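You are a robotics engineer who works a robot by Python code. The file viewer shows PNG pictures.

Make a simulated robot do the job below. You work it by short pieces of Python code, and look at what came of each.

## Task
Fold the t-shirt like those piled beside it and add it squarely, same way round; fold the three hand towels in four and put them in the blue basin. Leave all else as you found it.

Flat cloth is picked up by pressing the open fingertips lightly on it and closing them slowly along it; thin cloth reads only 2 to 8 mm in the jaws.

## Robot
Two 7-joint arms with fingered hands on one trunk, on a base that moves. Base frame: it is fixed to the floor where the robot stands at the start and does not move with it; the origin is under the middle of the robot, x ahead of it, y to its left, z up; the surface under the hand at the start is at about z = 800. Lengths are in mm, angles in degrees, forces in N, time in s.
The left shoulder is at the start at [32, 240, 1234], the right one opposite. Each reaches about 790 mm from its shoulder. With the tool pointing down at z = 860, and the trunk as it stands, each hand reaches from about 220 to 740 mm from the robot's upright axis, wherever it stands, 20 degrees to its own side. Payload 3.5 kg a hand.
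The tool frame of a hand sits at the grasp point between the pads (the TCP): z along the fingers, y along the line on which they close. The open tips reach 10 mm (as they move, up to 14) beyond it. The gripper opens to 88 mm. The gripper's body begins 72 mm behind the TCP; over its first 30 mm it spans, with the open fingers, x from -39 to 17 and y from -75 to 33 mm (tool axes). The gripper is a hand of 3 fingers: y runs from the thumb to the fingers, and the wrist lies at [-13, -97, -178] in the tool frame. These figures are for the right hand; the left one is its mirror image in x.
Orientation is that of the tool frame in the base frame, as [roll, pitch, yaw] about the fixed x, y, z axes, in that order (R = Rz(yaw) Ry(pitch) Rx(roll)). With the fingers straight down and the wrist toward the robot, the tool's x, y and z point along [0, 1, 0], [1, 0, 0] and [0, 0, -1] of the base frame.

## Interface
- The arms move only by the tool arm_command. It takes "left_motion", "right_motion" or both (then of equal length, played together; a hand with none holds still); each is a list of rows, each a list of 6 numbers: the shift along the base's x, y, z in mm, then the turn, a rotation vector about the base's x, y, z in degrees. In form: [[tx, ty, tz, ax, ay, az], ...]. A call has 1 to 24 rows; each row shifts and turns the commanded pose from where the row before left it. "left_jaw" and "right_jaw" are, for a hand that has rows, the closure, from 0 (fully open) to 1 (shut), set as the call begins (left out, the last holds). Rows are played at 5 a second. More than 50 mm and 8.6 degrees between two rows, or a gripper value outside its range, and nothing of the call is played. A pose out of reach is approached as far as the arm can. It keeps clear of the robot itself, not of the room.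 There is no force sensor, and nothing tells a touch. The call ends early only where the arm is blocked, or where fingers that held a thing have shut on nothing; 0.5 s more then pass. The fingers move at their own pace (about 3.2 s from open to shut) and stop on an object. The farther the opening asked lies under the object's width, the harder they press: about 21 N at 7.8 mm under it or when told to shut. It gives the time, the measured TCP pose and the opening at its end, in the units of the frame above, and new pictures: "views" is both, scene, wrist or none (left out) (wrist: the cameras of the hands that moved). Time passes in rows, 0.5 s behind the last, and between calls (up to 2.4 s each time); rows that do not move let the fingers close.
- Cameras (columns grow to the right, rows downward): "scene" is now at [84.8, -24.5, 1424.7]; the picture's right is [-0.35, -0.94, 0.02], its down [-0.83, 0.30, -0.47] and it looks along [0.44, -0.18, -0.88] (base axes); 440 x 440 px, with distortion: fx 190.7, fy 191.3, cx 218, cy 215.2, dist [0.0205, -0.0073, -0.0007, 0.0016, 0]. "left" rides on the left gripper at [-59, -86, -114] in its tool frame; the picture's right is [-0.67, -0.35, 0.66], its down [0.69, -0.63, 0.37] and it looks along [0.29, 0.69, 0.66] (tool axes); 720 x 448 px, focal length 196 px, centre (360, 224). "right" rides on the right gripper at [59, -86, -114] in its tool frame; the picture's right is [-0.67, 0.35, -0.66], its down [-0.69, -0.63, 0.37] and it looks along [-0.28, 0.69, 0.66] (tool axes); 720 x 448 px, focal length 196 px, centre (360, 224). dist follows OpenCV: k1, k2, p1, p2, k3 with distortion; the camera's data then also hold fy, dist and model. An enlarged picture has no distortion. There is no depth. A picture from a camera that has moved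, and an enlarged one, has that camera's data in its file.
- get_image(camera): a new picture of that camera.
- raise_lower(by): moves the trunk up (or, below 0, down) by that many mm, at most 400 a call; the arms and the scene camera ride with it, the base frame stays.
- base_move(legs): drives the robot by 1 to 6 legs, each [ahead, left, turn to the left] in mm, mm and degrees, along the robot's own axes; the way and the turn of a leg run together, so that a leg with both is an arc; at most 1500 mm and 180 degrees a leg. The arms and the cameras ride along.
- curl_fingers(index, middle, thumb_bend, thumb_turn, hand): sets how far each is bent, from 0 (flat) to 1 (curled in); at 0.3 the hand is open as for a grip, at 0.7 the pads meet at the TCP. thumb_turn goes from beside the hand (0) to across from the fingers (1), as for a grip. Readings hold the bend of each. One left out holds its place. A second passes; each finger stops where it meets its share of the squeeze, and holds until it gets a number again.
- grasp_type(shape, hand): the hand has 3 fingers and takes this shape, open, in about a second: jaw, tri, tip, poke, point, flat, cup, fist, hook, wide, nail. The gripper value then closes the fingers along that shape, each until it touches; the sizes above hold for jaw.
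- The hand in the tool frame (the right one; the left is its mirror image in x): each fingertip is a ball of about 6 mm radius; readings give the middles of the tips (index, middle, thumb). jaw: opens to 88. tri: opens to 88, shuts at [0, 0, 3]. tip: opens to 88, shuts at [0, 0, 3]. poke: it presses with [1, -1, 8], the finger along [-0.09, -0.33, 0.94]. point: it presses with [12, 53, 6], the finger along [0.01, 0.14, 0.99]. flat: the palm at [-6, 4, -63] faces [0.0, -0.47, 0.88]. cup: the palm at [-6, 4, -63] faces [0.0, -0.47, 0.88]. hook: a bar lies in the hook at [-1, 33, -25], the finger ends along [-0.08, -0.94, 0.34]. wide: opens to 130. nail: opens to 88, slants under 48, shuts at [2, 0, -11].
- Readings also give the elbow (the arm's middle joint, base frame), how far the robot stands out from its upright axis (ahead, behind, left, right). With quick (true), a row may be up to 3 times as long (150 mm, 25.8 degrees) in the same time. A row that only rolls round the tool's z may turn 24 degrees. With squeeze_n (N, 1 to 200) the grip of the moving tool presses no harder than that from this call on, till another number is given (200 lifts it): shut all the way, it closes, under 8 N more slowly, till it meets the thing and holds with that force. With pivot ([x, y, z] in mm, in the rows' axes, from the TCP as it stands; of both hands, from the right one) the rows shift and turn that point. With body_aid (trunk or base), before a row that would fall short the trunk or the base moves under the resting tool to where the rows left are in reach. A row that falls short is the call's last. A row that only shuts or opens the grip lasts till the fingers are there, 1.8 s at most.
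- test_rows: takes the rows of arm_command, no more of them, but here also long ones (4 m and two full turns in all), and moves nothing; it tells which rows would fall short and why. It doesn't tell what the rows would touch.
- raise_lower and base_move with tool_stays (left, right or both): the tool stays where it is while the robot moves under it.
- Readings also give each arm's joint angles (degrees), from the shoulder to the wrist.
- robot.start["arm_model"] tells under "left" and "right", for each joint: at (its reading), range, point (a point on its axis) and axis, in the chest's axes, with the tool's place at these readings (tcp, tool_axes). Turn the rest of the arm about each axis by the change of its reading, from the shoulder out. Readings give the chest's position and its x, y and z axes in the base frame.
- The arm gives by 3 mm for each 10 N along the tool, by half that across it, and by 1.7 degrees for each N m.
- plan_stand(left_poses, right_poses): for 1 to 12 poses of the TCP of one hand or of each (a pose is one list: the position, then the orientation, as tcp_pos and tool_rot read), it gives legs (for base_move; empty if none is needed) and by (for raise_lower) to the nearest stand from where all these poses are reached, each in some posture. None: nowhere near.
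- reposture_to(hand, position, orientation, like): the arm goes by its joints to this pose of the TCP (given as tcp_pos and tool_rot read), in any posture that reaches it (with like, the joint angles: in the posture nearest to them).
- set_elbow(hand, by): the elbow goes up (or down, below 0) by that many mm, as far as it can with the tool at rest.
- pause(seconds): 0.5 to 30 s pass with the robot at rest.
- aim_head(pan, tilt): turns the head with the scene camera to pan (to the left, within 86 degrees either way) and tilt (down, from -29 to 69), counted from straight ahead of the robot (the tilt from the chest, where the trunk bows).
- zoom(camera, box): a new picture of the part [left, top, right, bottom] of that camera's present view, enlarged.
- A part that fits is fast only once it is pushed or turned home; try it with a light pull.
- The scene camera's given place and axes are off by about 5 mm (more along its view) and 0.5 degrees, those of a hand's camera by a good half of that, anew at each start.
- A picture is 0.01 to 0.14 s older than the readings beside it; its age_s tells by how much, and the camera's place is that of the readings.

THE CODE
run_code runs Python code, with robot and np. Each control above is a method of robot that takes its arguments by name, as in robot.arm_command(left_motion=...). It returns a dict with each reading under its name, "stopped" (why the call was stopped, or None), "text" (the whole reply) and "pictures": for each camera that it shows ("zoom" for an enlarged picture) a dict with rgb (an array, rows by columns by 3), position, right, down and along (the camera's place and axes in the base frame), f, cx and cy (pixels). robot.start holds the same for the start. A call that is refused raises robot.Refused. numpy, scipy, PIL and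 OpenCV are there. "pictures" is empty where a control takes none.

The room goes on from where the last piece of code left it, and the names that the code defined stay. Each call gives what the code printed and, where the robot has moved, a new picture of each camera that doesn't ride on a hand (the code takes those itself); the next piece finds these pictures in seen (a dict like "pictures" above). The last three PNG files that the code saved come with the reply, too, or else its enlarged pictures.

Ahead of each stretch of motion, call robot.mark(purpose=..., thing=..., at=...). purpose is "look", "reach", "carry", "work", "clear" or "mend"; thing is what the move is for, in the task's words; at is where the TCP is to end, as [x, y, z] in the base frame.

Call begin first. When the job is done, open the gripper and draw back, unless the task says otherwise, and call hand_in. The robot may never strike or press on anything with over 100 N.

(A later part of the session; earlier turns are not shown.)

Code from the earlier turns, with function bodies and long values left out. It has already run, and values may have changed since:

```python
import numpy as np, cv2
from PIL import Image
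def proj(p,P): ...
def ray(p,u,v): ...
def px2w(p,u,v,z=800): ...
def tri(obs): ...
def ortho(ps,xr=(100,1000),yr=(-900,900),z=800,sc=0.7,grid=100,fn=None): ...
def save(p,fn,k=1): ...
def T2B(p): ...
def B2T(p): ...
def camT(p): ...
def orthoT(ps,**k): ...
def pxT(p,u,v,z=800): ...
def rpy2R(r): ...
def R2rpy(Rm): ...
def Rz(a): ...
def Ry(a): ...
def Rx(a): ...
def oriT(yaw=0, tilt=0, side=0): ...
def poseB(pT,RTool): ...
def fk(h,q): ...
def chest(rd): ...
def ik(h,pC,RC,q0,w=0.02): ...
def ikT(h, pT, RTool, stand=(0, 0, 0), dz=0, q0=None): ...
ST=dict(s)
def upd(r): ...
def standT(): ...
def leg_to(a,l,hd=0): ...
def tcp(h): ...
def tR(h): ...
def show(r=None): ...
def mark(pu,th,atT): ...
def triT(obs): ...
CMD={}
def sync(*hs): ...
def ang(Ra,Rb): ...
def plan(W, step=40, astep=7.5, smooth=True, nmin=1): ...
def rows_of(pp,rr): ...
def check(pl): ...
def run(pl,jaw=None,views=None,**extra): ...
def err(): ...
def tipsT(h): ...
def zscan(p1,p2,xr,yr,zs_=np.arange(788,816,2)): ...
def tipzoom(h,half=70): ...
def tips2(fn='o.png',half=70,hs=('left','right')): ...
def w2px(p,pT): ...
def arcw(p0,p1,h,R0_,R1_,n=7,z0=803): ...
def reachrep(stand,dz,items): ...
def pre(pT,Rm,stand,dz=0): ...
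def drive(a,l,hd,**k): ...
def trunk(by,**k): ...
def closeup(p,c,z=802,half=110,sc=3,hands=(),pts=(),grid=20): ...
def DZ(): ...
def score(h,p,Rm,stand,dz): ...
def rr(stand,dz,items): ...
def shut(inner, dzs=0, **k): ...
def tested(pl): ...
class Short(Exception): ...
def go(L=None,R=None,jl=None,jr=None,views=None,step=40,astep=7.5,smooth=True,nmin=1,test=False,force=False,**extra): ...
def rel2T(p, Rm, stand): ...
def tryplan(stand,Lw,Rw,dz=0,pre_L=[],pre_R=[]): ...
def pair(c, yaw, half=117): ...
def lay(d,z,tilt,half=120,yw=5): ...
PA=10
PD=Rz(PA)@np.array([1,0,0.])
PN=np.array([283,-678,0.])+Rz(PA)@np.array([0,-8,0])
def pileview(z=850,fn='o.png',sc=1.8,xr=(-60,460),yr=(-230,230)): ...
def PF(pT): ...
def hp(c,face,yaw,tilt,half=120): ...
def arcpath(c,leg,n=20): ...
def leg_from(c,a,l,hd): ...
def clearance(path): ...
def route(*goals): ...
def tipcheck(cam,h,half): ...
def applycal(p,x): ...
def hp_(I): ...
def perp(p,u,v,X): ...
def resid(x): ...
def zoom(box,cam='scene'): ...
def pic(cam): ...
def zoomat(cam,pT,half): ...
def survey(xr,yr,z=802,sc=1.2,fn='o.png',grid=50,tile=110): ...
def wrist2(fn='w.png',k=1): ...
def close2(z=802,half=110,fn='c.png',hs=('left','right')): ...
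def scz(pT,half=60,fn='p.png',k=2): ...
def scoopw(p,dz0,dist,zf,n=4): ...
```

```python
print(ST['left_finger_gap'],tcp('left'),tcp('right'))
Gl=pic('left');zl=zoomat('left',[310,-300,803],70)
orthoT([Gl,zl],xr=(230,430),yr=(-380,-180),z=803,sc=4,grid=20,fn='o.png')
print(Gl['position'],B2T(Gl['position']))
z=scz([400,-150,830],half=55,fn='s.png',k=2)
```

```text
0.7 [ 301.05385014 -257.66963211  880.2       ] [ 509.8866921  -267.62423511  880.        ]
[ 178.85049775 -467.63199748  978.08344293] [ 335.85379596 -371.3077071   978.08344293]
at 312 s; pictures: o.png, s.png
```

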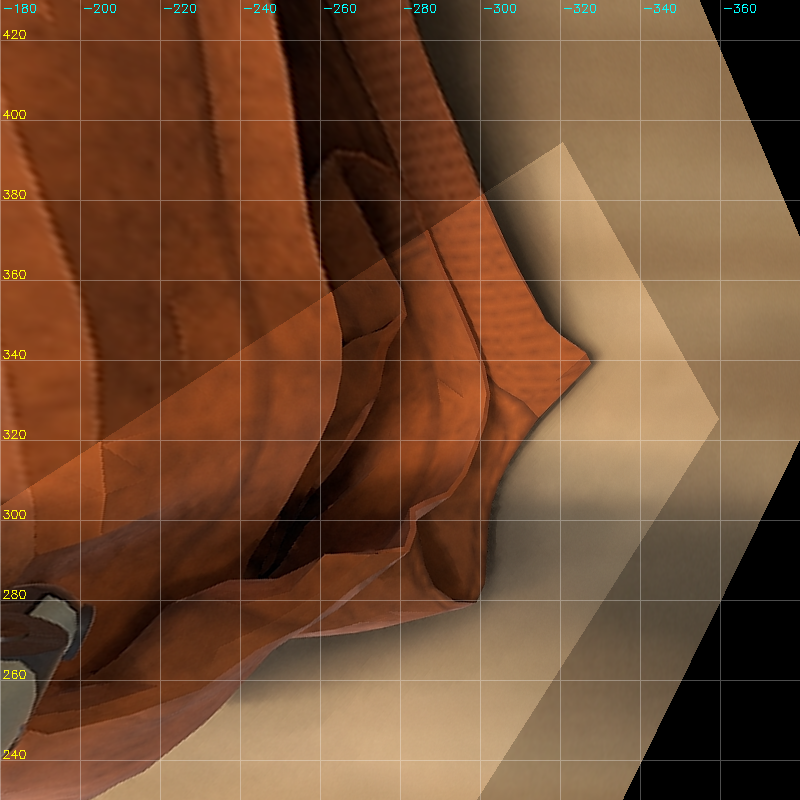

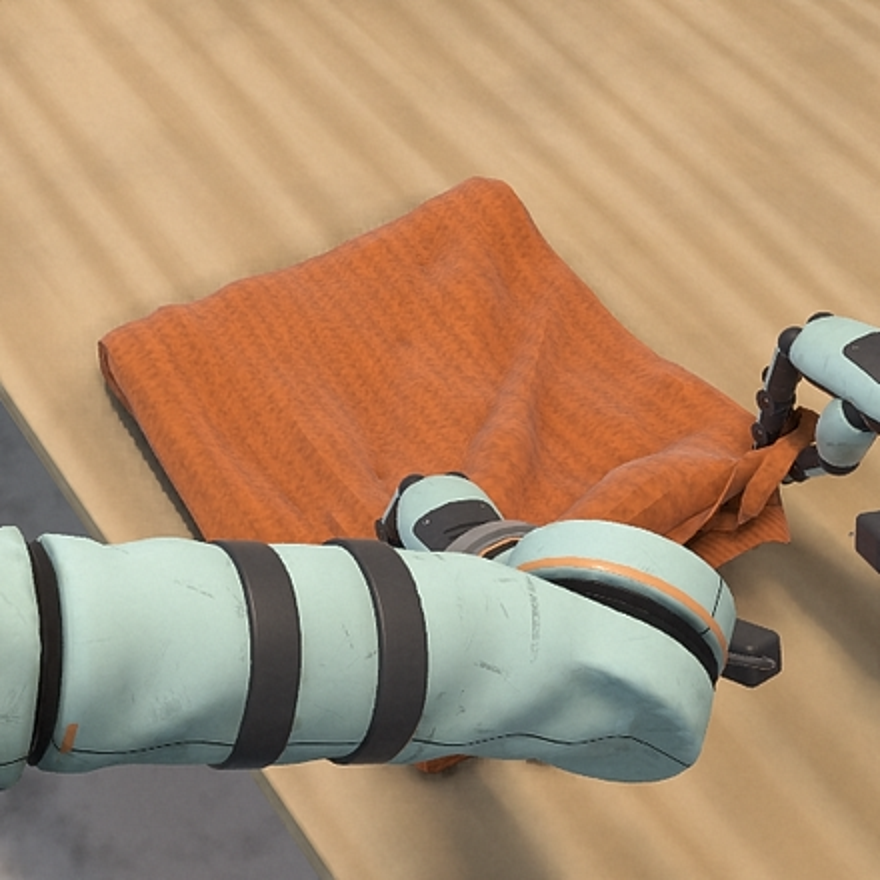

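```python
mark('mend','t-shirt',[306,-240,850])
go([([304,-226,868],),([306,-216,828],oriT(76,10))],[([510,-270,862],),([510,-274,832],)],step=18)
go([([304,-228,830],),([301,-250,856],oriT(76,8))],None,jl=0.45,nmin=9)
print(tcp('left'),tcp('right'),tipsT('left').round(1))
Gl=pic('left');zl=zoomat('left',[305,-280,808],90)
orthoT([Gl,zl],xr=(230,430),yr=(-380,-180),z=808,sc=4,grid=20,fn='o.png');save(zl,'p.png',1.5)
```

```text
[ 301.26803211 -249.64939982  855.7       ] [ 510.3726042  -274.40758896  831.8       ] [[ 312.6 -222.3  856.6]
 [ 299.3 -218.5  856.8]
 [ 294.4 -279.1  849.2]]
at 316 s; pictures: scene, o.png, p.png
```

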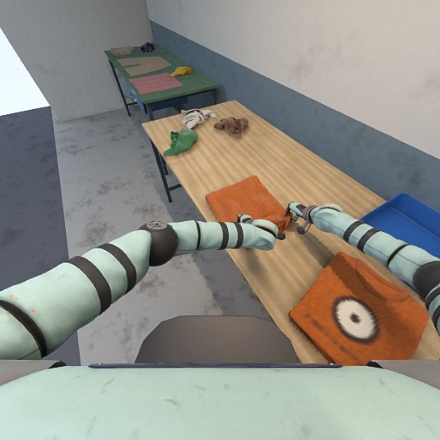

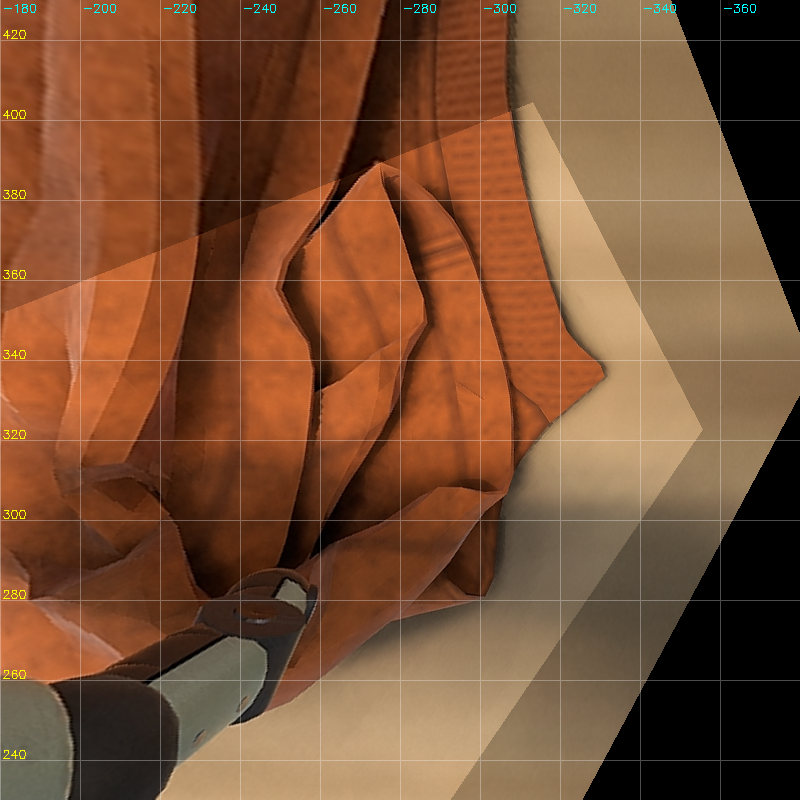

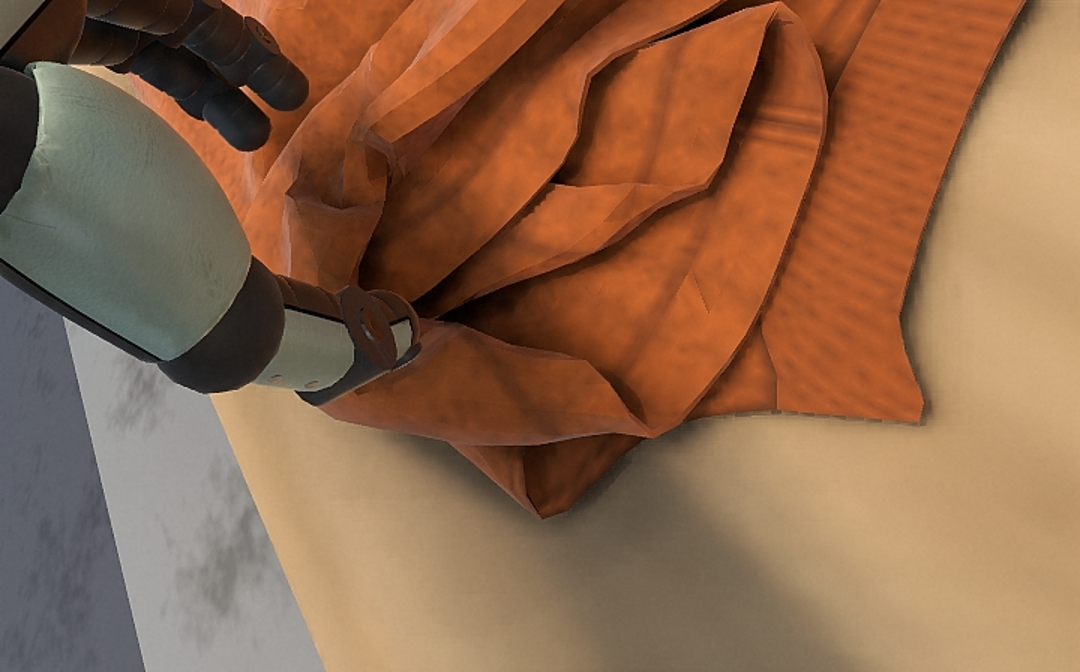

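```python
mark('mend','t-shirt',[295,-257,811])
for yw in (82,79,76):
    c=np.array([290,-295,0])+Rz(yw)@np.array([39,0,0])
    W=[(c+[0,-8,850],oriT(yw,4)),(c+[0,-6,822],oriT(yw,3)),(c+[0,0,811],)]
    pl=plan({'left':W+[(c+[1,6,810],)]},[12,12,8,8]);ok,t=tested(pl);print(yw,ok)
    if ok: break
go(W,None,jl=0.28,step=[6,12,8])
print(tcp('left'),tipsT('left').round(1))
tips2('p.png',half=90,hs=('left',))
```

```text
82 True
[ 296.08372645 -257.0232031   814.1       ] [[ 306.3 -220.7  812.2]
 [ 292.  -218.9  814.1]
 [ 290.9 -294.2  809.5]]
at 318 s; pictures: scene, p.png
```

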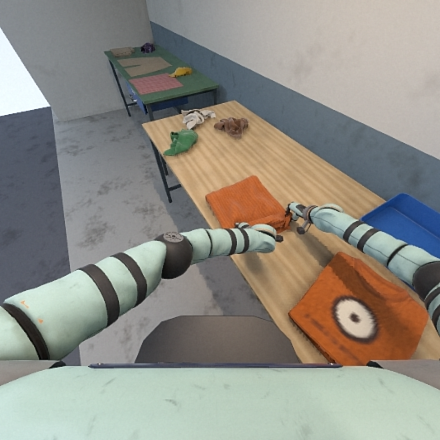

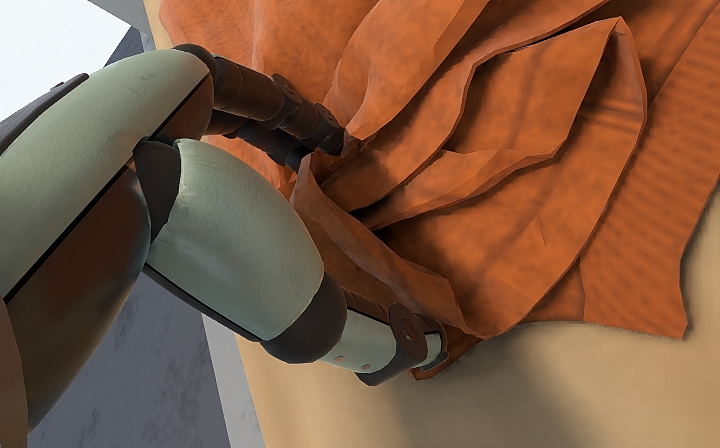

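```python
p=CMD['left'][0]
go([(p+[0.3,2,-1.5],),(p+[1,7,-1.5],)],None,jl=1,nmin=14,step=[1,0.5])
print(tcp('left'),tipsT('left').round(1),ST['left_finger_gap'])
tips2('s.png',half=90,hs=('left',))
mark('carry','t-shirt',[296,-130,1130])
go([(CMD['left'][0]+[0,0,15],),([295,-252,870],oriT(80,10))],[([510,-274,838],),([510,-268,870],oriT(80,12))],step=[8,20])
print(ST['left_finger_gap'],ST['right_finger_gap'])
tips2('p.png',half=110)
```

```text
[ 297.29690466 -249.36629781  813.7       ] [[ 305.9 -220.5  812.9]
 [ 291.9 -217.8  812.5]
 [ 295.5 -262.8  809.5]] 30.7
10.0 0.0
at 323 s; pictures: scene, s.png, p.png
```

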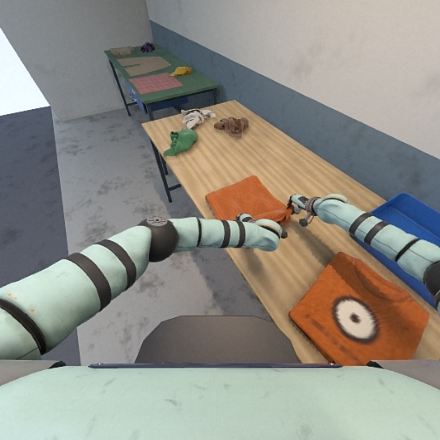

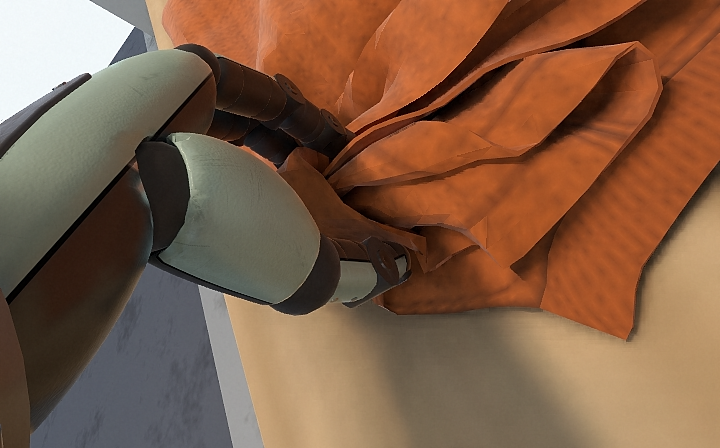

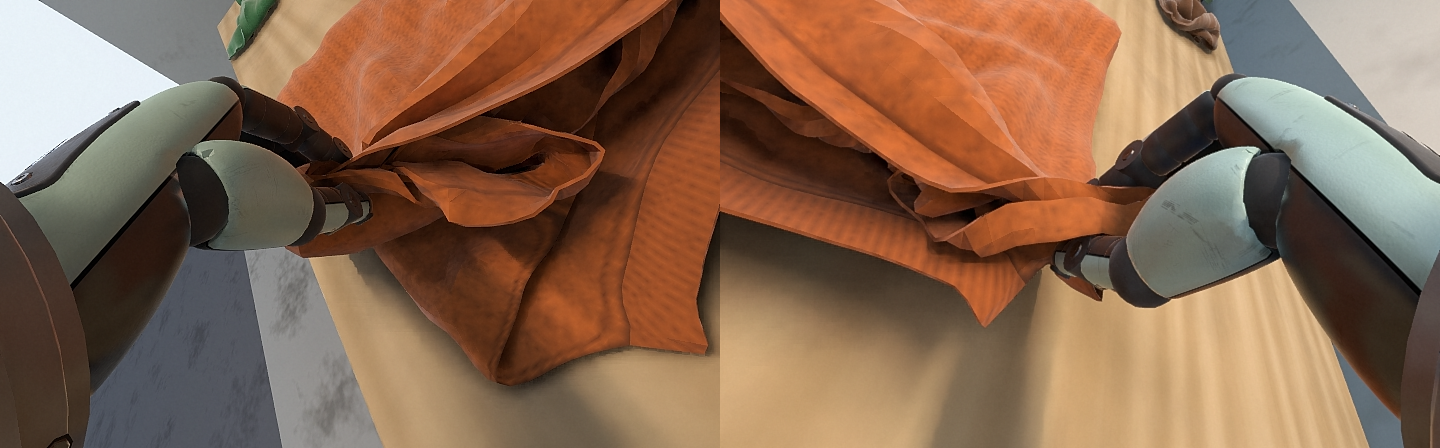

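```python
mark('mend','t-shirt',[300,-262,850])
go([([301,-244,858],),([305,-238,826],oriT(82,8))],[([510,-271,856],),([510,-274,832],)],step=16)
go([([303,-250,828],),([298,-268,850],oriT(82,5))],None,jl=0.45,nmin=8)
print(tcp('left'),tcp('right'),tipsT('left').round(1))
Gl=pic('left');zl=zoomat('left',[305,-275,808],90)
orthoT([Gl,zl],xr=(230,430),yr=(-380,-180),z=806,sc=4,grid=20,fn='o.png');save(zl,'p.png',1.5)
```

```text
[ 298.21220411 -268.31787365  851.7       ] [ 510.5381615  -274.55789127  831.9       ] [[ 307.9 -238.9  851.2]
 [ 293.9 -236.7  851.4]
 [ 293.8 -298.8  846.5]]
at 327 s; pictures: scene, o.png, p.png
```

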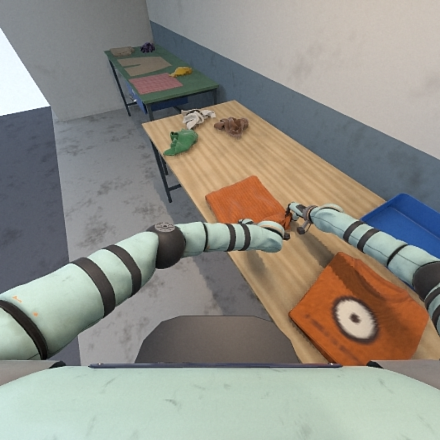

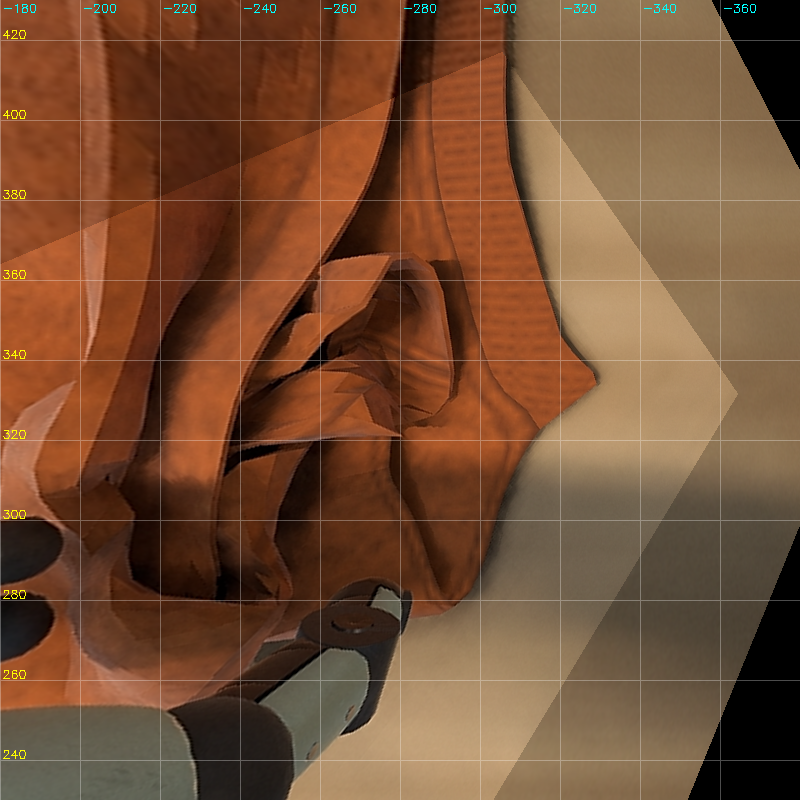

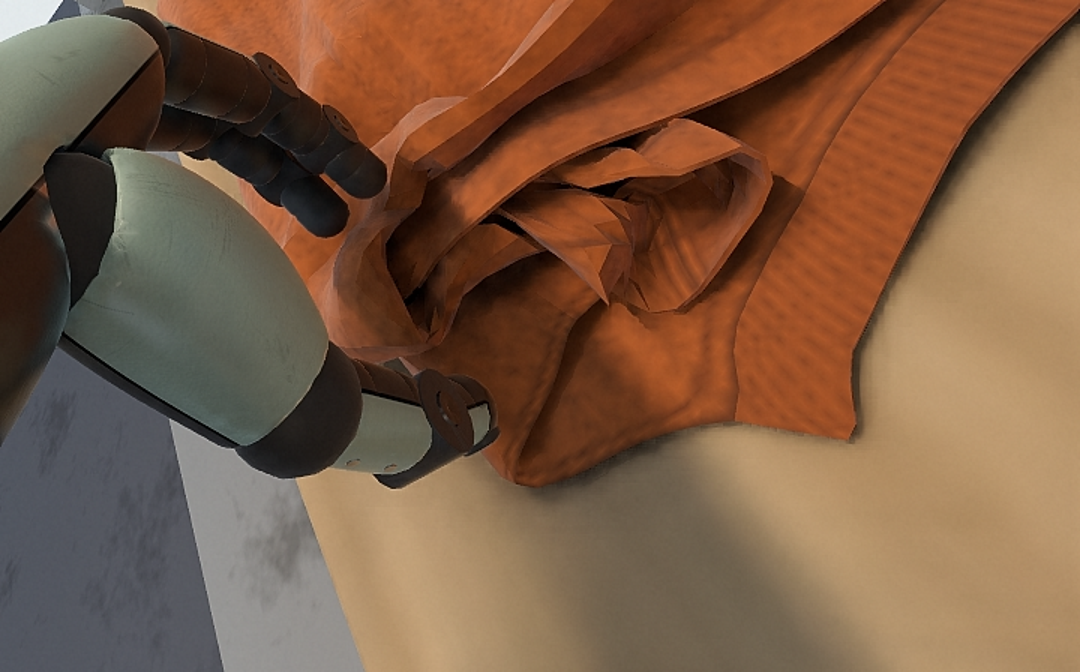

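```python
mark('mend','t-shirt',[298,-233,811])
yw=83
c=np.array([293,-287,0])+Rz(yw)@np.array([33,0,0])
W=[(c+[0,3,848],oriT(yw,4)),(c+[0,0,824],),(c+[0,0,811],)]
go(W,None,jl=0.4,step=[8,12,8])
print(tcp('left'),tipsT('left').round(1))
tips2('s.png',half=90,hs=('left',))
shut({'left':1},dzs=-0.8)
print(tcp('left'),tipsT('left').round(1),ST['left_finger_gap'])
tips2('p.png',half=90,hs=('left',))
```

```text
[ 296.80077794 -254.17086421  815.2       ] [[ 305.9 -221.8  814.9]
 [ 292.3 -221.2  814.7]
 [ 291.9 -286.2  810.8]]
OFF left [ -1.8 -19.    5.4] t: 331.0
left_tcp_pos: [188.2, -339.6, 815.6]
left_tool_rot: [175.6, 0.1, 151.7]
left_finger_gap: 24.8
left_shape: jaw
left_bend: [0.52, 0.54, 0.64, 1.0]
left_fingertips: [[-4.3, 24.6, 3.5], [10.4, 23.9, 3.8], [-1.3, -15.2, 2.4]]
left_joint angles: [64.7, -15.3, -88.4, 33.9, 50.0, -84.0, 131.9]
left
resynced left
[ 298.27104339 -248.5594188   815.6       ] [[ 305.6 -224.5  814. ]
 [ 290.9 -223.3  813.6]
 [ 297.7 -263.6  812. ]] 24.8
at 331 s; pictures: scene, s.png, p.png
```

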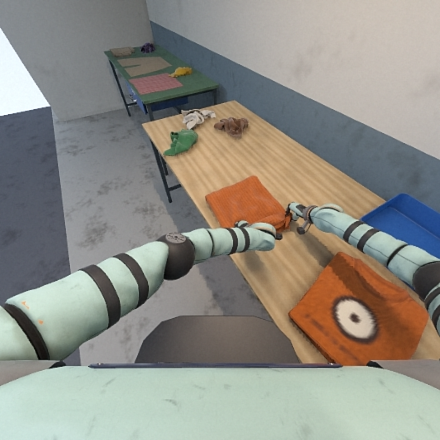

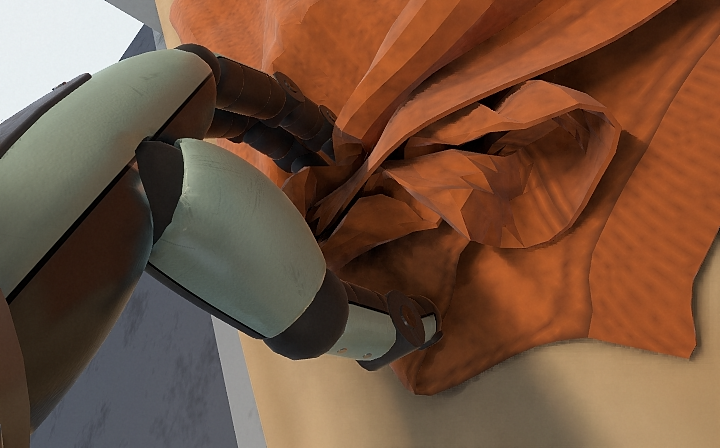

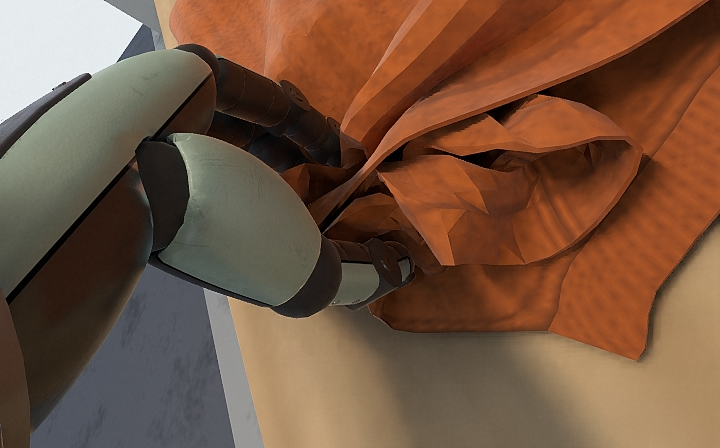

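```python
print(ST['text'])
print(CMD['left'][0])
for dz in (0,3):
    go([(CMD['left'][0]+[1,12,dz],)],None,test=True,nmin=3)
```

```text
t: 0.0
left_tcp_pos: [384.0, 239.9, 996.3]
left_tool_rot: [-179.9, 0.3, 90.0]
left_finger_gap: 87.7
left_shape: jaw
left_bend: [0.3, 0.3, 0.3, 0.97]
left_fingertips: [[-4.2, 48.9, 1.5], [9.3, 50.4, 2.4], [0.0, -49.7, 0.9]]
left_joint angles: [15.3, -5.6, 10.4, 138.7, 56.2, -146.8, 50.2]
left_elbow: [117.0, 211.0, 945.0]
right_tcp_pos: [453.6, -136.8, 1030.3]
right_tool_rot: [-180.0, 0.3, 90.0]
right_finger_gap: 87.7
right_shape: jaw
right_bend: [0.3, 0.3, 0.3, 0.97]
right_fingertips: [[5.0, 48.7, 1.5], [-9.0, 49.7, 3.5], [0.6, -50.0, 0.7]]
right_joint angles: [30.5, -7.1, -4.2, 122.8, 46.3, -146.6, 65.0]
right_elbow: [187.0, -185.0, 978.0]
trunk travel left (down, up): [-310.0, 144.0]
robot x, y, heading: [2.4, -2.3, -0.1]
stands out: [520.0, 230.0, 310.0, 310.0]
chest position: [-11.7, 0.2, 1236.5]
chest axes: [[0.9983, 0.0, -0.0577], [0.0, 1.0, -0.0001], [0.0577, 0.0001, 0.9983]]
head pan, tilt: [-20.7, 58.6]
[ 298.27104339 -248.5594188   815.6       ]
rows 3 left hand would fall short: row 1, 2, 3 (row 1: the arm would meet the robot's body; short by 4.0 mm and 0.0 degrees; the last pose is in reach with the trunk moved by -100.0 mm; with body_aid the robot looks for a place from which the rows are in reach)
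left 
rows 3 OK
at 332 s; pictures: scene
```

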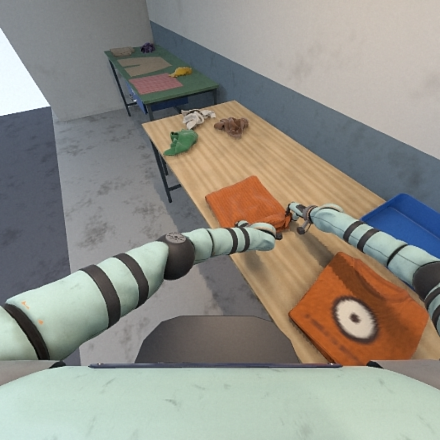

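```python
r=robot.get_image(camera='left');print(r['text'][:900]);print([k for k in r])
tips2('p.png',half=90)
```

```text
taken
['stopped', 'text', 'taken', 'pictures']
at 332 s; pictures: p.png
```

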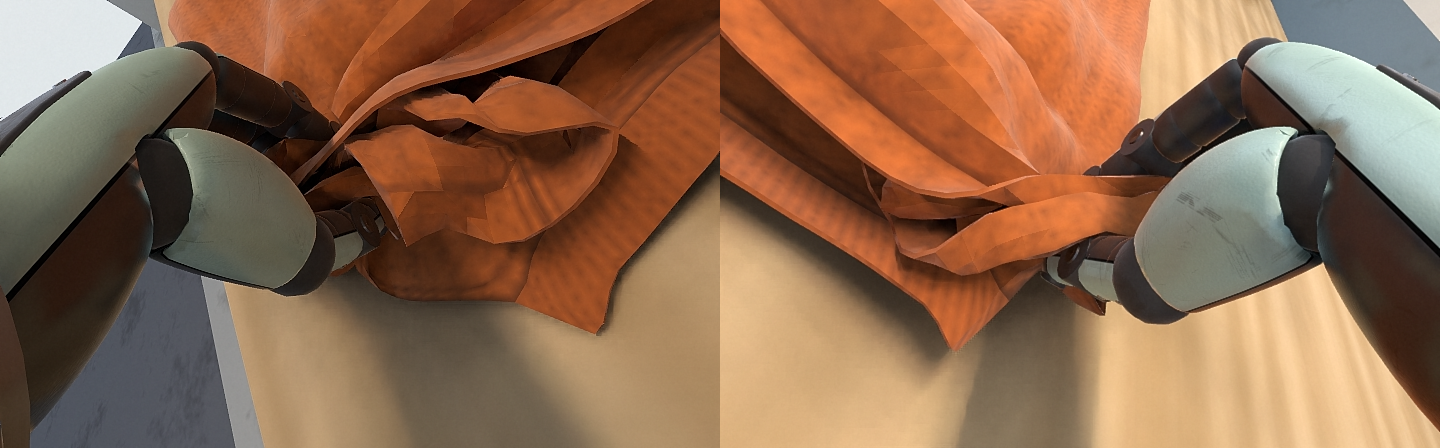

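```python
mark('carry','t-shirt',[296,-130,1130])
go([(CMD['left'][0]+[0,2,8],),(CMD['left'][0]+[0,2,20],),([295,-250,868],oriT(81,10))],[([510,-274,835],),([510,-273,842],),([510,-268,868],oriT(80,12))],step=[4,8,20],jl=1)
print(tcp('left'),tipsT('left').round(1),ST['left_finger_gap'],ST['right_finger_gap'])
tips2('p.png',half=110)
```

```text
[ 294.69770296 -249.30187297  864.9       ] [[ 302.3 -231.2  864.3]
 [ 288.1 -229.1  865. ]
 [ 296.4 -248.3  864.7]] 16.3 0.0
at 334 s; pictures: scene, p.png
```

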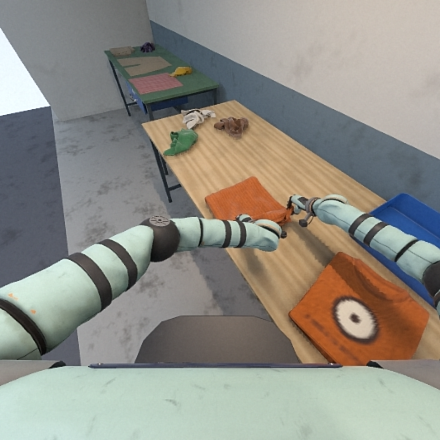

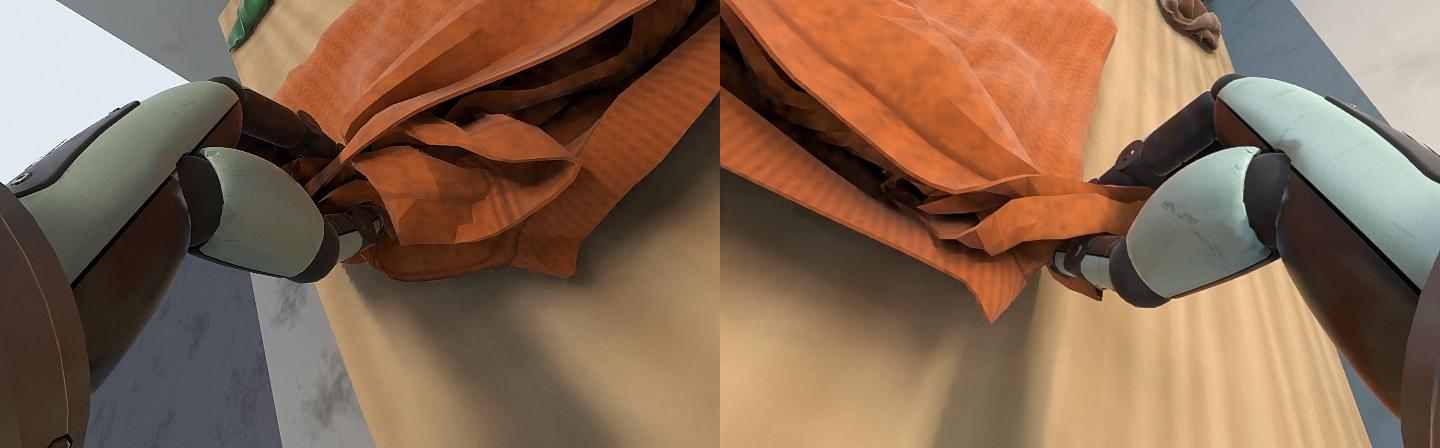

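```python
HF=109
lift=[hp([402,-235,960],87,81,12,HF),hp([400,-185,1080],87,80,20,HF),hp([385,-170,1185],82,78,25,HF)]
Ll=[w[0] for w in lift];Rl=[w[1] for w in lift]
go(Ll,Rl,test=True)
for s in [(-30,-735,10),(-50,-742,10),(-80,-745,10)]:
  for t0,t1 in [(20,-10),(10,-15)]:
    ws=[lay(40,1185,t0,HF,0),lay(15,1140,t0,HF,0),lay(100,1060,t0*.6+t1*.4,HF,0),lay(220,940,t1,HF,0),lay(300,858,t1,HF,0)]
    print(t0,t1,end=' ');tryplan(s,[w[0] for w in ws],[w[1] for w in ws],0,Ll,Rl)
  print(route((-110,-670,38),s)[1],route(s)[1])
```

```text
rows 9 OK
20 -10 (-30, -735, 10) 0 30 left hand would fall short: row 14, 15, 16 (row 14: joint 4 at its end (1 is at the shoulder); short by 44.0 mm and 3.0 degrees; another posture of the arm reaches the last pose; with body_aid the robot looks for a place from which the rows are in reach)
right hand would fall short: row 13, 14, 15, 16 (row 13: joint 4 at its end (1 is at the shoulder); short by 7.0 mm and 0.0 degrees; another posture of the arm reaches the last pose; with body_aid the robot looks for a place from which the rows are in reach)

10 -15 (-30, -735, 10) 0 30 left hand would fall short: row 14, 15, 16 (row 14: joint 4 at its end (1 is at the shoulder); short by 21.0 mm and 2.0 degrees; another posture of the arm reaches the last pose; with body_aid the robot looks for a place from which the rows are in reach)
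right hand would fall short: row 14, 15, 16 (row 14: joint 4 at its end (1 is at the shoulder); short by 33.0 mm and 2.0 degrees; another posture of the arm reaches the last pose; with body_aid the robot looks for a place from which the rows are in reach)

(-24, 57) (-38, 38)
20 -10 (-50, -742, 10) 0 29 left hand would fall short: row 14, 15, 16 (row 14: joint 4, 6 at its end (1 is at the shoulder); short by 21.0 mm and 2.0 degrees; another posture of the arm reaches the last pose; with body_aid the robot looks for a place from which the rows are in reach)
right hand would fall short: row 14, 15, 16 (row 14: joint 4, 6 at its end (1 is at the shoulder); short by 25.0 mm and 2.0 degrees; another posture of the arm reaches the last pose; with body_aid the robot looks for a place from which the rows are in reach)

10 -15 (-50, -742, 10) 0 29 left hand would fall short: row 15, 16, 24 (row 15: joint 4, 6 at its end (1 is at the shoulder); short by 32.0 mm and 0.0 degrees; the last pose is in reach with the trunk moved by -100.0 mm; with body_aid the robot looks for a place from which the rows are in reach)
right hand would fall short: row 15, 24 (row 15: joint 4 at its end (1 is at the shoulder); short by 29.0 mm and 0.0 degrees; the last pose is in reach with the trunk moved by -100.0 mm; with body_aid the robot looks for a place from which the rows are in reach)

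(-11, 57) (-25, 43)
20 -10 (-80, -745, 10) 0 28 left hand would fall short: row 24 (row 24: the arm is stretched; short by 32.0 mm and 0.0 degrees; the last pose is in reach with the trunk moved by -150.0 mm; with body_aid the robot looks for a place from which the rows are in reach)
right hand would fall short: row 24 (row 24: the arm is stretched; short by 30.0 mm and 0.0 degrees; the last pose is in reach with the trunk moved by -150.0 mm; with body_aid the robot looks for a place from which the rows are in reach)

10 -15 (-80, -745, 10) 0 28 left hand would fall short: row 23, 24 (row 23: the arm is stretched; short by 11.0 mm and 0.0 degrees; the last pose is in reach with the trunk moved by -200.0 mm; with body_aid the robot looks for a place from which the rows are in reach)
right hand would fall short: row 23, 24 (row 23: the arm is stretched; short by 10.0 mm and 0.0 degrees; the last pose is in reach with the trunk moved by -150.0 mm; with body_aid the robot looks for a place from which the rows are in reach)

(10, 57) (-8, 50)
at 335 s; pictures: scene
```

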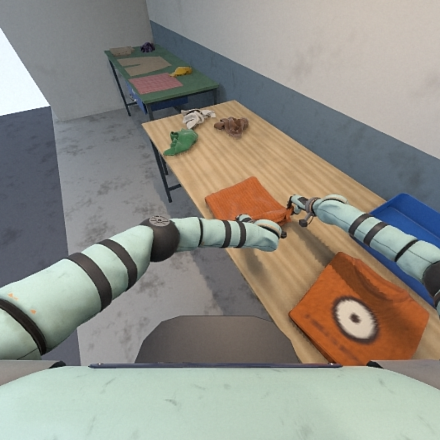

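```python
for s in [(-80,-745,10),(-70,-700,5),(-60,-660,0),(-40,-620,0),(-20,-600,0),(-60,-700,0),(-50,-660,-5),(-40,-600,-5),(-70,-660,0)]:
    print(s,clearance([np.array(s,float)]),route(s)[1])
```

```text
(-80, -745, 10) (39, 108) (-8, 50)
(-70, -700, 5) (41, 104) (2, 50)
(-60, -660, 0) (48, 101) (17, 51)
(-40, -620, 0) (32, 81) (28, 51)
(-20, -600, 0) (28, 61) (28, 47)
(-60, -700, 0) (48, 101) (-5, 48)
(-50, -660, -5) (56, 84) (10, 49)
(-40, -600, -5) (53, 74) (41, 52)
(-70, -660, 0) (58, 111) (23, 52)
at 335 s; pictures: none, as the robot has not moved
```

```python
import re
def tp(stand,ws,dz,preL,preR):
    L=preL+[pre(w[0][0],w[0][1],stand,dz) for w in ws];R=preR+[pre(w[1][0],w[1][1],stand,dz) for w in ws]
    pl=plan({'left':L,'right':R},45,8);ok,t=tested(pl)
    print(stand,dz,'OK' if ok else [x[:95] for x in t.split('\n') if 'fall short' in x]);return ok
for s in [(-70,-660,0),(-50,-645,0),(-60,-650,4)]:
  for dz in (0,-80,-130):
    t0,t1=15,-10
    ws=[lay(40,1185,t0,HF,-3),lay(15,1140,t0,HF,-3),lay(100,1060,t0*.6+t1*.4,HF,-3),lay(220,940,t1,HF,-3),lay(300,858,t1,HF,-3)]
    tp(s,ws,dz,Ll,Rl)
print(route((-110,-625,30),(-70,-660,0))[1],route((-100,-620,30),(-50,-645,0))[1])
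```

```text
(-70, -660, 0) 0 ['right hand would fall short: row 24 (row 24: the arm is stretched; short by 38.0 mm and 0.0 deg']
(-70, -660, 0) -80 ['right hand would fall short: row 24 (row 24: the arm is stretched; short by 11.0 mm and 0.0 deg']
(-70, -660, 0) -130 OK
(-50, -645, 0) 0 ['left hand would fall short: row 14, 15, 16 (row 14: joint 4, 7 at its end (1 is at the shoulder', 'right hand would fall short: row 14, 15, 16, 24 (row 14: joint 4 at its end (1 is at the should']
(-50, -645, 0) -80 ['left hand would fall short: row 15 (row 15: joint 4, 7 at its end (1 is at the shoulder); short', 'right hand would fall short: row 15 (row 15: joint 4 at its end (1 is at the shoulder); short b']
(-50, -645, 0) -130 OK
(-60, -650, 4) 0 ['right hand would fall short: row 14, 15, 24 (row 14: joint 4 at its end (1 is at the shoulder);']
(-60, -650, 4) -80 ['right hand would fall short: row 15 (row 15: joint 4 at its end (1 is at the shoulder); short b']
(-60, -650, 4) -130 OK
(41, 57) (30, 57)
at 335 s; pictures: scene
```

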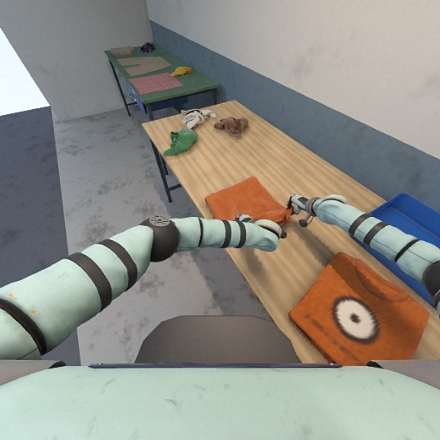

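```python
mark('carry','t-shirt',[385,-170,1185])
lift=[hp([402,-235,960],86,81,12,HF),hp([400,-185,1080],86,80,20,HF),hp([385,-165,1180],82,78,22,HF)]
go([w[0] for w in lift],[w[1] for w in lift],step=28)
print(tcp('left'),tcp('right'),ST['left_finger_gap'],ST['right_finger_gap'])
G=wrist2();z=scz([385,-165,1020],half=85,fn='s.png',k=2)
```

```text
[ 277.45576664 -149.2670009  1176.6       ] [ 493.57081501 -180.20849194 1179.6       ] 16.3 0.0
at 338 s; pictures: scene, w.png, s.png
```

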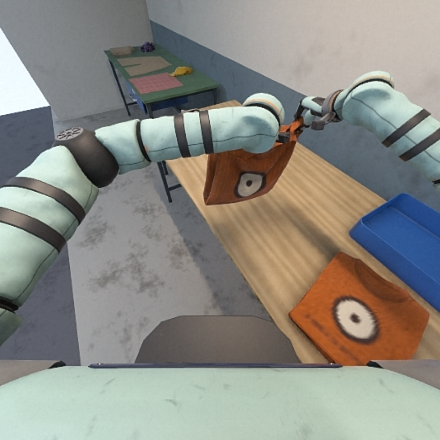

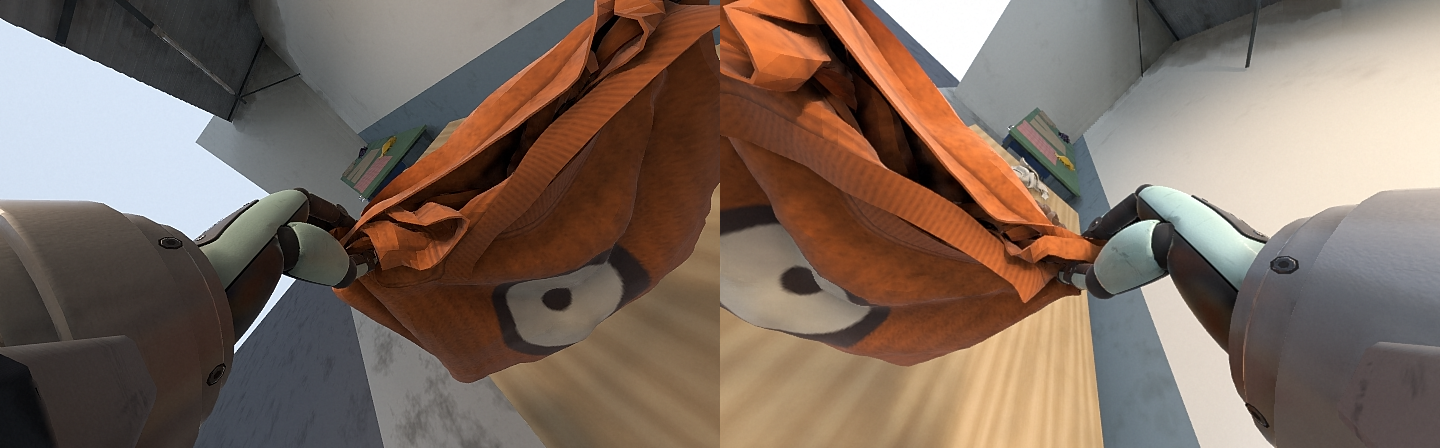

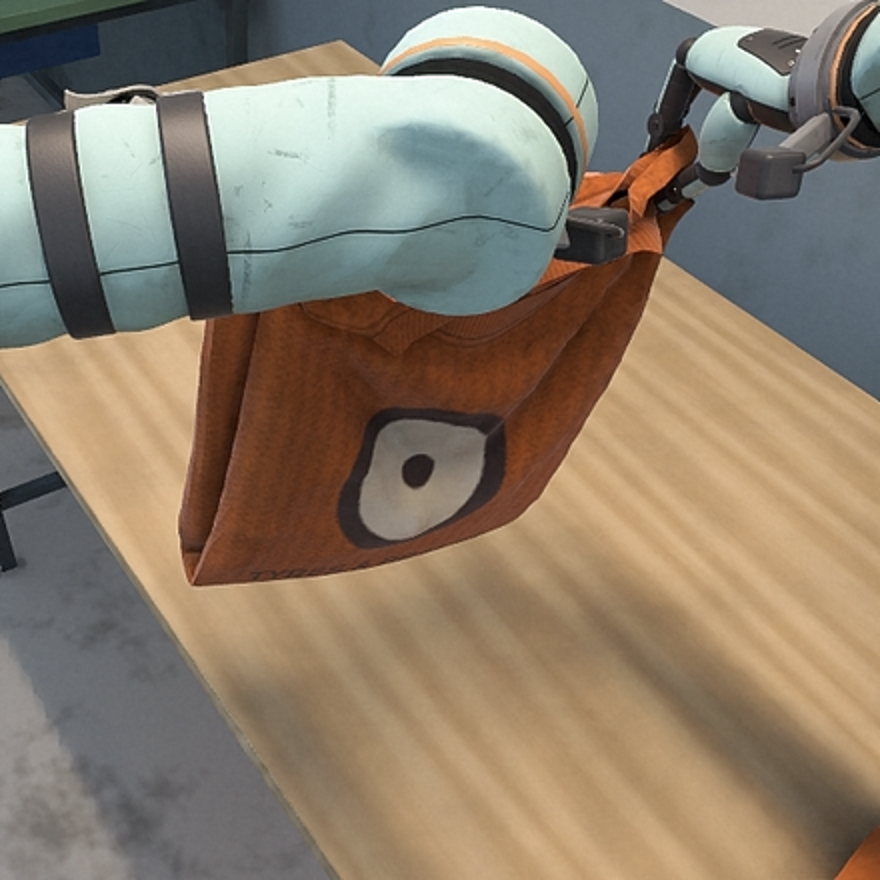

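```python
print(triT([(z,193/2,585/2),(G[0],462,381)]))
print(triT([(z,535/2,502/2),(G[1],909-720,366)]))
print(z['rgb'].shape)
print(triT([(z,418/2,470/2),(G[1],797-720,280),(G[0],556,299)]))
```

```text
(array([ 209.1, -123. ,  931.1]), [array([0.8, 0.8]), array([-1.2, -0.8])])
(array([ 475.1, -182.4,  932. ]), [array([1.5, 0.8]), array([ 0.3, -2.7])])
(440, 440, 3)
(array([ 356.9, -171.7, 1012.2]), [array([-0.2,  0.8]), array([ 1.1, -3.1]), array([ 3. , -0.2])])
at 338 s; pictures: none, as the robot has not moved
```

```python
S=(-68,-660,0)
w=lay(70,1150,15,HF,-3)
mark('carry','t-shirt',list(PN+PD*70+[0,0,1150]))
go([pre(w[0][0],w[0][1],S)],[pre(w[1][0],w[1][1],S)],step=30,astep=4)
legs,cl=route((-110,-625,30),S);print(cl)
r=upd(robot.base_move(legs=legs));sync();print(r.get('stopped'),standT(),tcp('left'),tcp('right'),ST['left_finger_gap'],ST['right_finger_gap'])
G=wrist2();z=scz([380,-670,950],half=100,fn='s.png',k=2)
```

```text
(40, 57)
None [ -60.28759665 -660.60898093   -0.2       ] [ 337.89128583 -566.12328071 1146.3       ] [ 374.50983377 -782.20468191 1149.7       ] 14.1 0.0
at 345 s; pictures: scene, w.png, s.png
```

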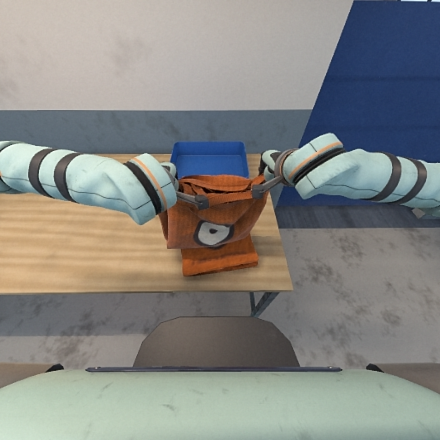

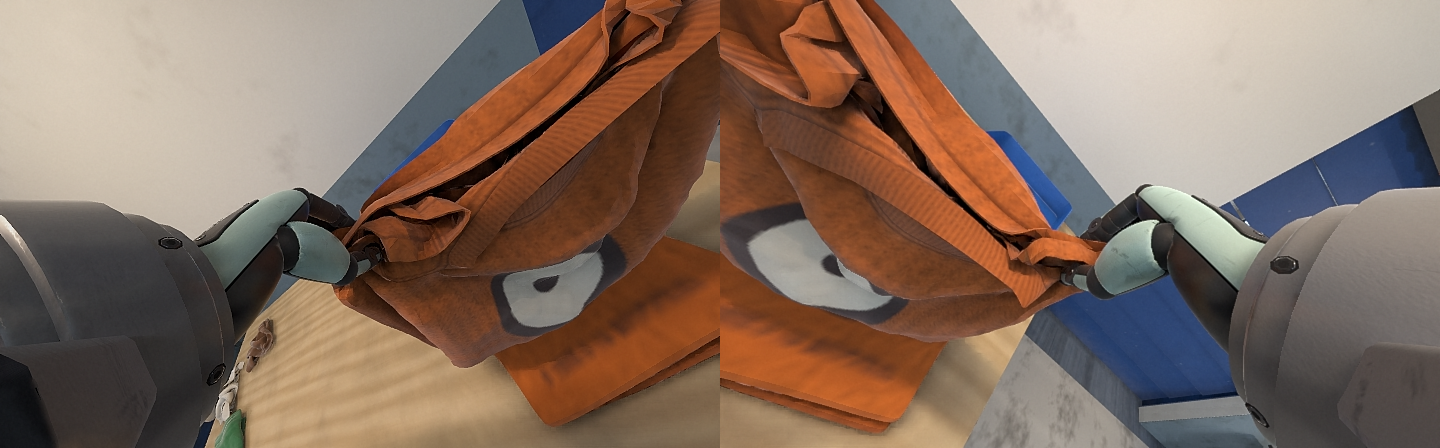

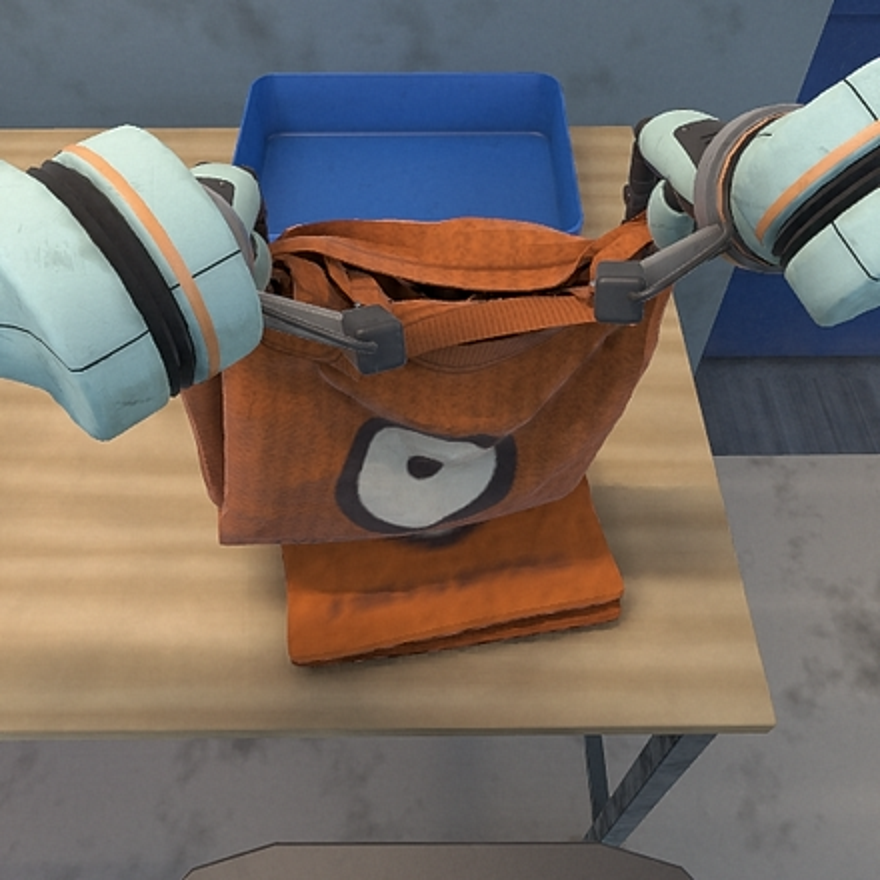

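```python
def PFp(p): return (Rz(-PA)@(np.array(p,float)-PN)).round(1)
for nm,o in [('hangL',[(z,220/2,543/2),(G[0],460,367)]),('pileL',[(z,291/2,661/2),(G[0],551,425)]),('pileR',[(z,623/2,596/2),(G[1],893-720,421)]),('eye',[(z,424/2,466/2),(G[0],546,284),(G[1],832-720,265)]),('hangR',[(z,578/2,490/2),(G[1],945-720,341)])]:
    X,e=triT(o);print(nm,X,PFp(X),e)
print(PN,PFp(tcp('left')),PFp(tcp('right')))
zl=zoomat('left',[330,-600,880],120);zr=zoomat('right',[350,-760,880],120)
Image.fromarray(np.hstack([zl['rgb'],zr['rgb']])).save('p.png')
```

```text
hangL [ 325.9 -498.4  892.4] [ 73.4 177.4 892.4] [array([-0.1, -0. ]), array([0.1, 0. ])]
pileL [ 259.6 -549.7  820.6] [ -0.8 138.4 820.6] [array([0.3, 0. ]), array([-0.4,  0. ])]
pileR [ 309.4 -815.2  826.3] [   2.2 -131.7  826.3] [array([-0.9, -0. ]), array([0.8, 0.8])]
eye [ 341. -654.  975.] [ 61.3  21.6 975. ] [array([-1.6,  0.2]), array([ 0.9, -1.7]), array([-0.5,  1. ])]
hangR [ 394.9 -789.1  851.1] [  90.9 -120.8  851.1] [array([2.1, 0.2]), array([-1.5, -1.7])]
[ 284.38918542 -685.87846202    0.        ] [  73.5  108.6 1146.3] [  72.  -110.5 1149.7]
at 348 s; pictures: p.png
```

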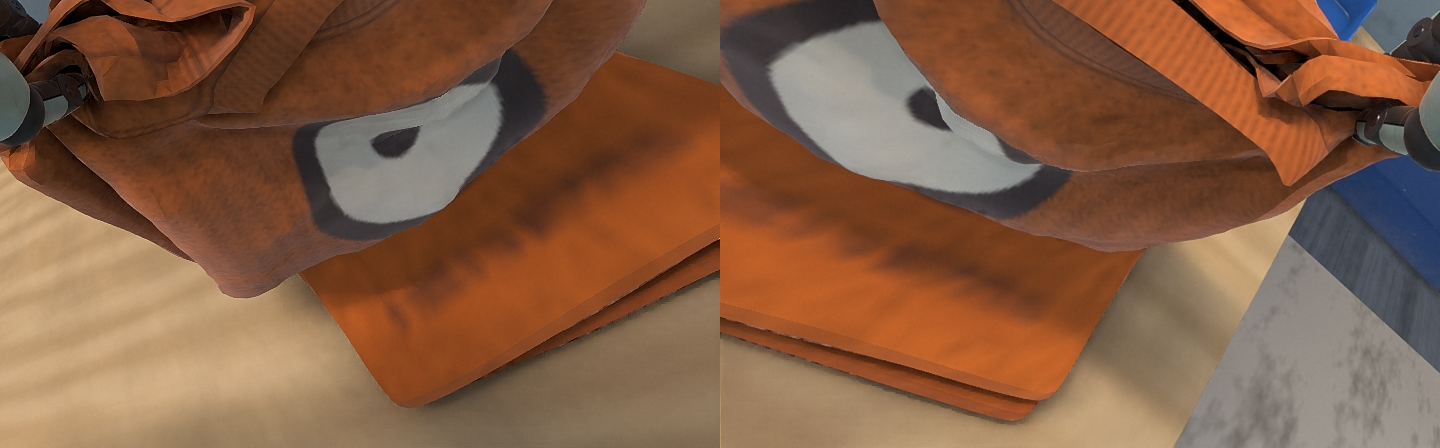

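```python
def PP(d,y,z): return PN+Rz(PA)@np.array([d,y,0])+[0,0,z]
def lay2(d,z,tilt,dd=0,dz=0,y=5,half=108,yw=-3):
    return (PP(d-dd/2,y+half,z-dz/2),oriT(PA+yw,tilt)),(PP(d+dd/2,y-half,z+dz/2),oriT(PA+yw,tilt))
w=lay2(12,1132,10,0,30)
go([w[0]],[w[1]],test=True)
w2=lay2(12,1132,5,0,30);go([w2[0]],[w2[1]],test=True)
```

```text
rows 2 left hand would fall short: row 2 (row 2: joint 4, 7 at its end (1 is at the shoulder); short by 24.0 mm and 1.0 degrees; the last pose is in reach with the trunk moved by 50.0 mm; with body_aid the robot looks for a place from which the rows are in reach)
left 
rows 2 OK
at 350 s; pictures: scene
```

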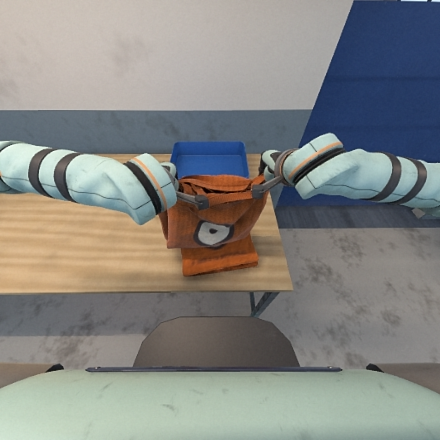

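```python
for t0 in (3,0,-5):
    ws=[lay2(12,1132,t0,0,30),lay2(8,1105,t0,0,30),lay2(60,1060,t0-2,8,26),lay2(150,980,-6,18,16),lay2(215,925,-8,26,8)]
    print(t0,end=' ');go([w[0] for w in ws],[w[1] for w in ws],test=True,step=25)
mark('carry','t-shirt',list(PP(12,5,1132)))
w=lay2(12,1132,0,0,30)
go([w[0]],[w[1]],step=14,astep=4)
print(PFp(tcp('left')),PFp(tcp('right')))
robot.pause(seconds=0.5)
G=wrist2();z=scz([320,-670,950],half=100,fn='s.png',k=2)
```

```text
3 rows 16 OK
0 rows 16 OK
-5 rows 16 OK
[  11.2  111.9 1117.1] [  11.3 -103.3 1147.5]
at 356 s; pictures: scene, w.png, s.png
```

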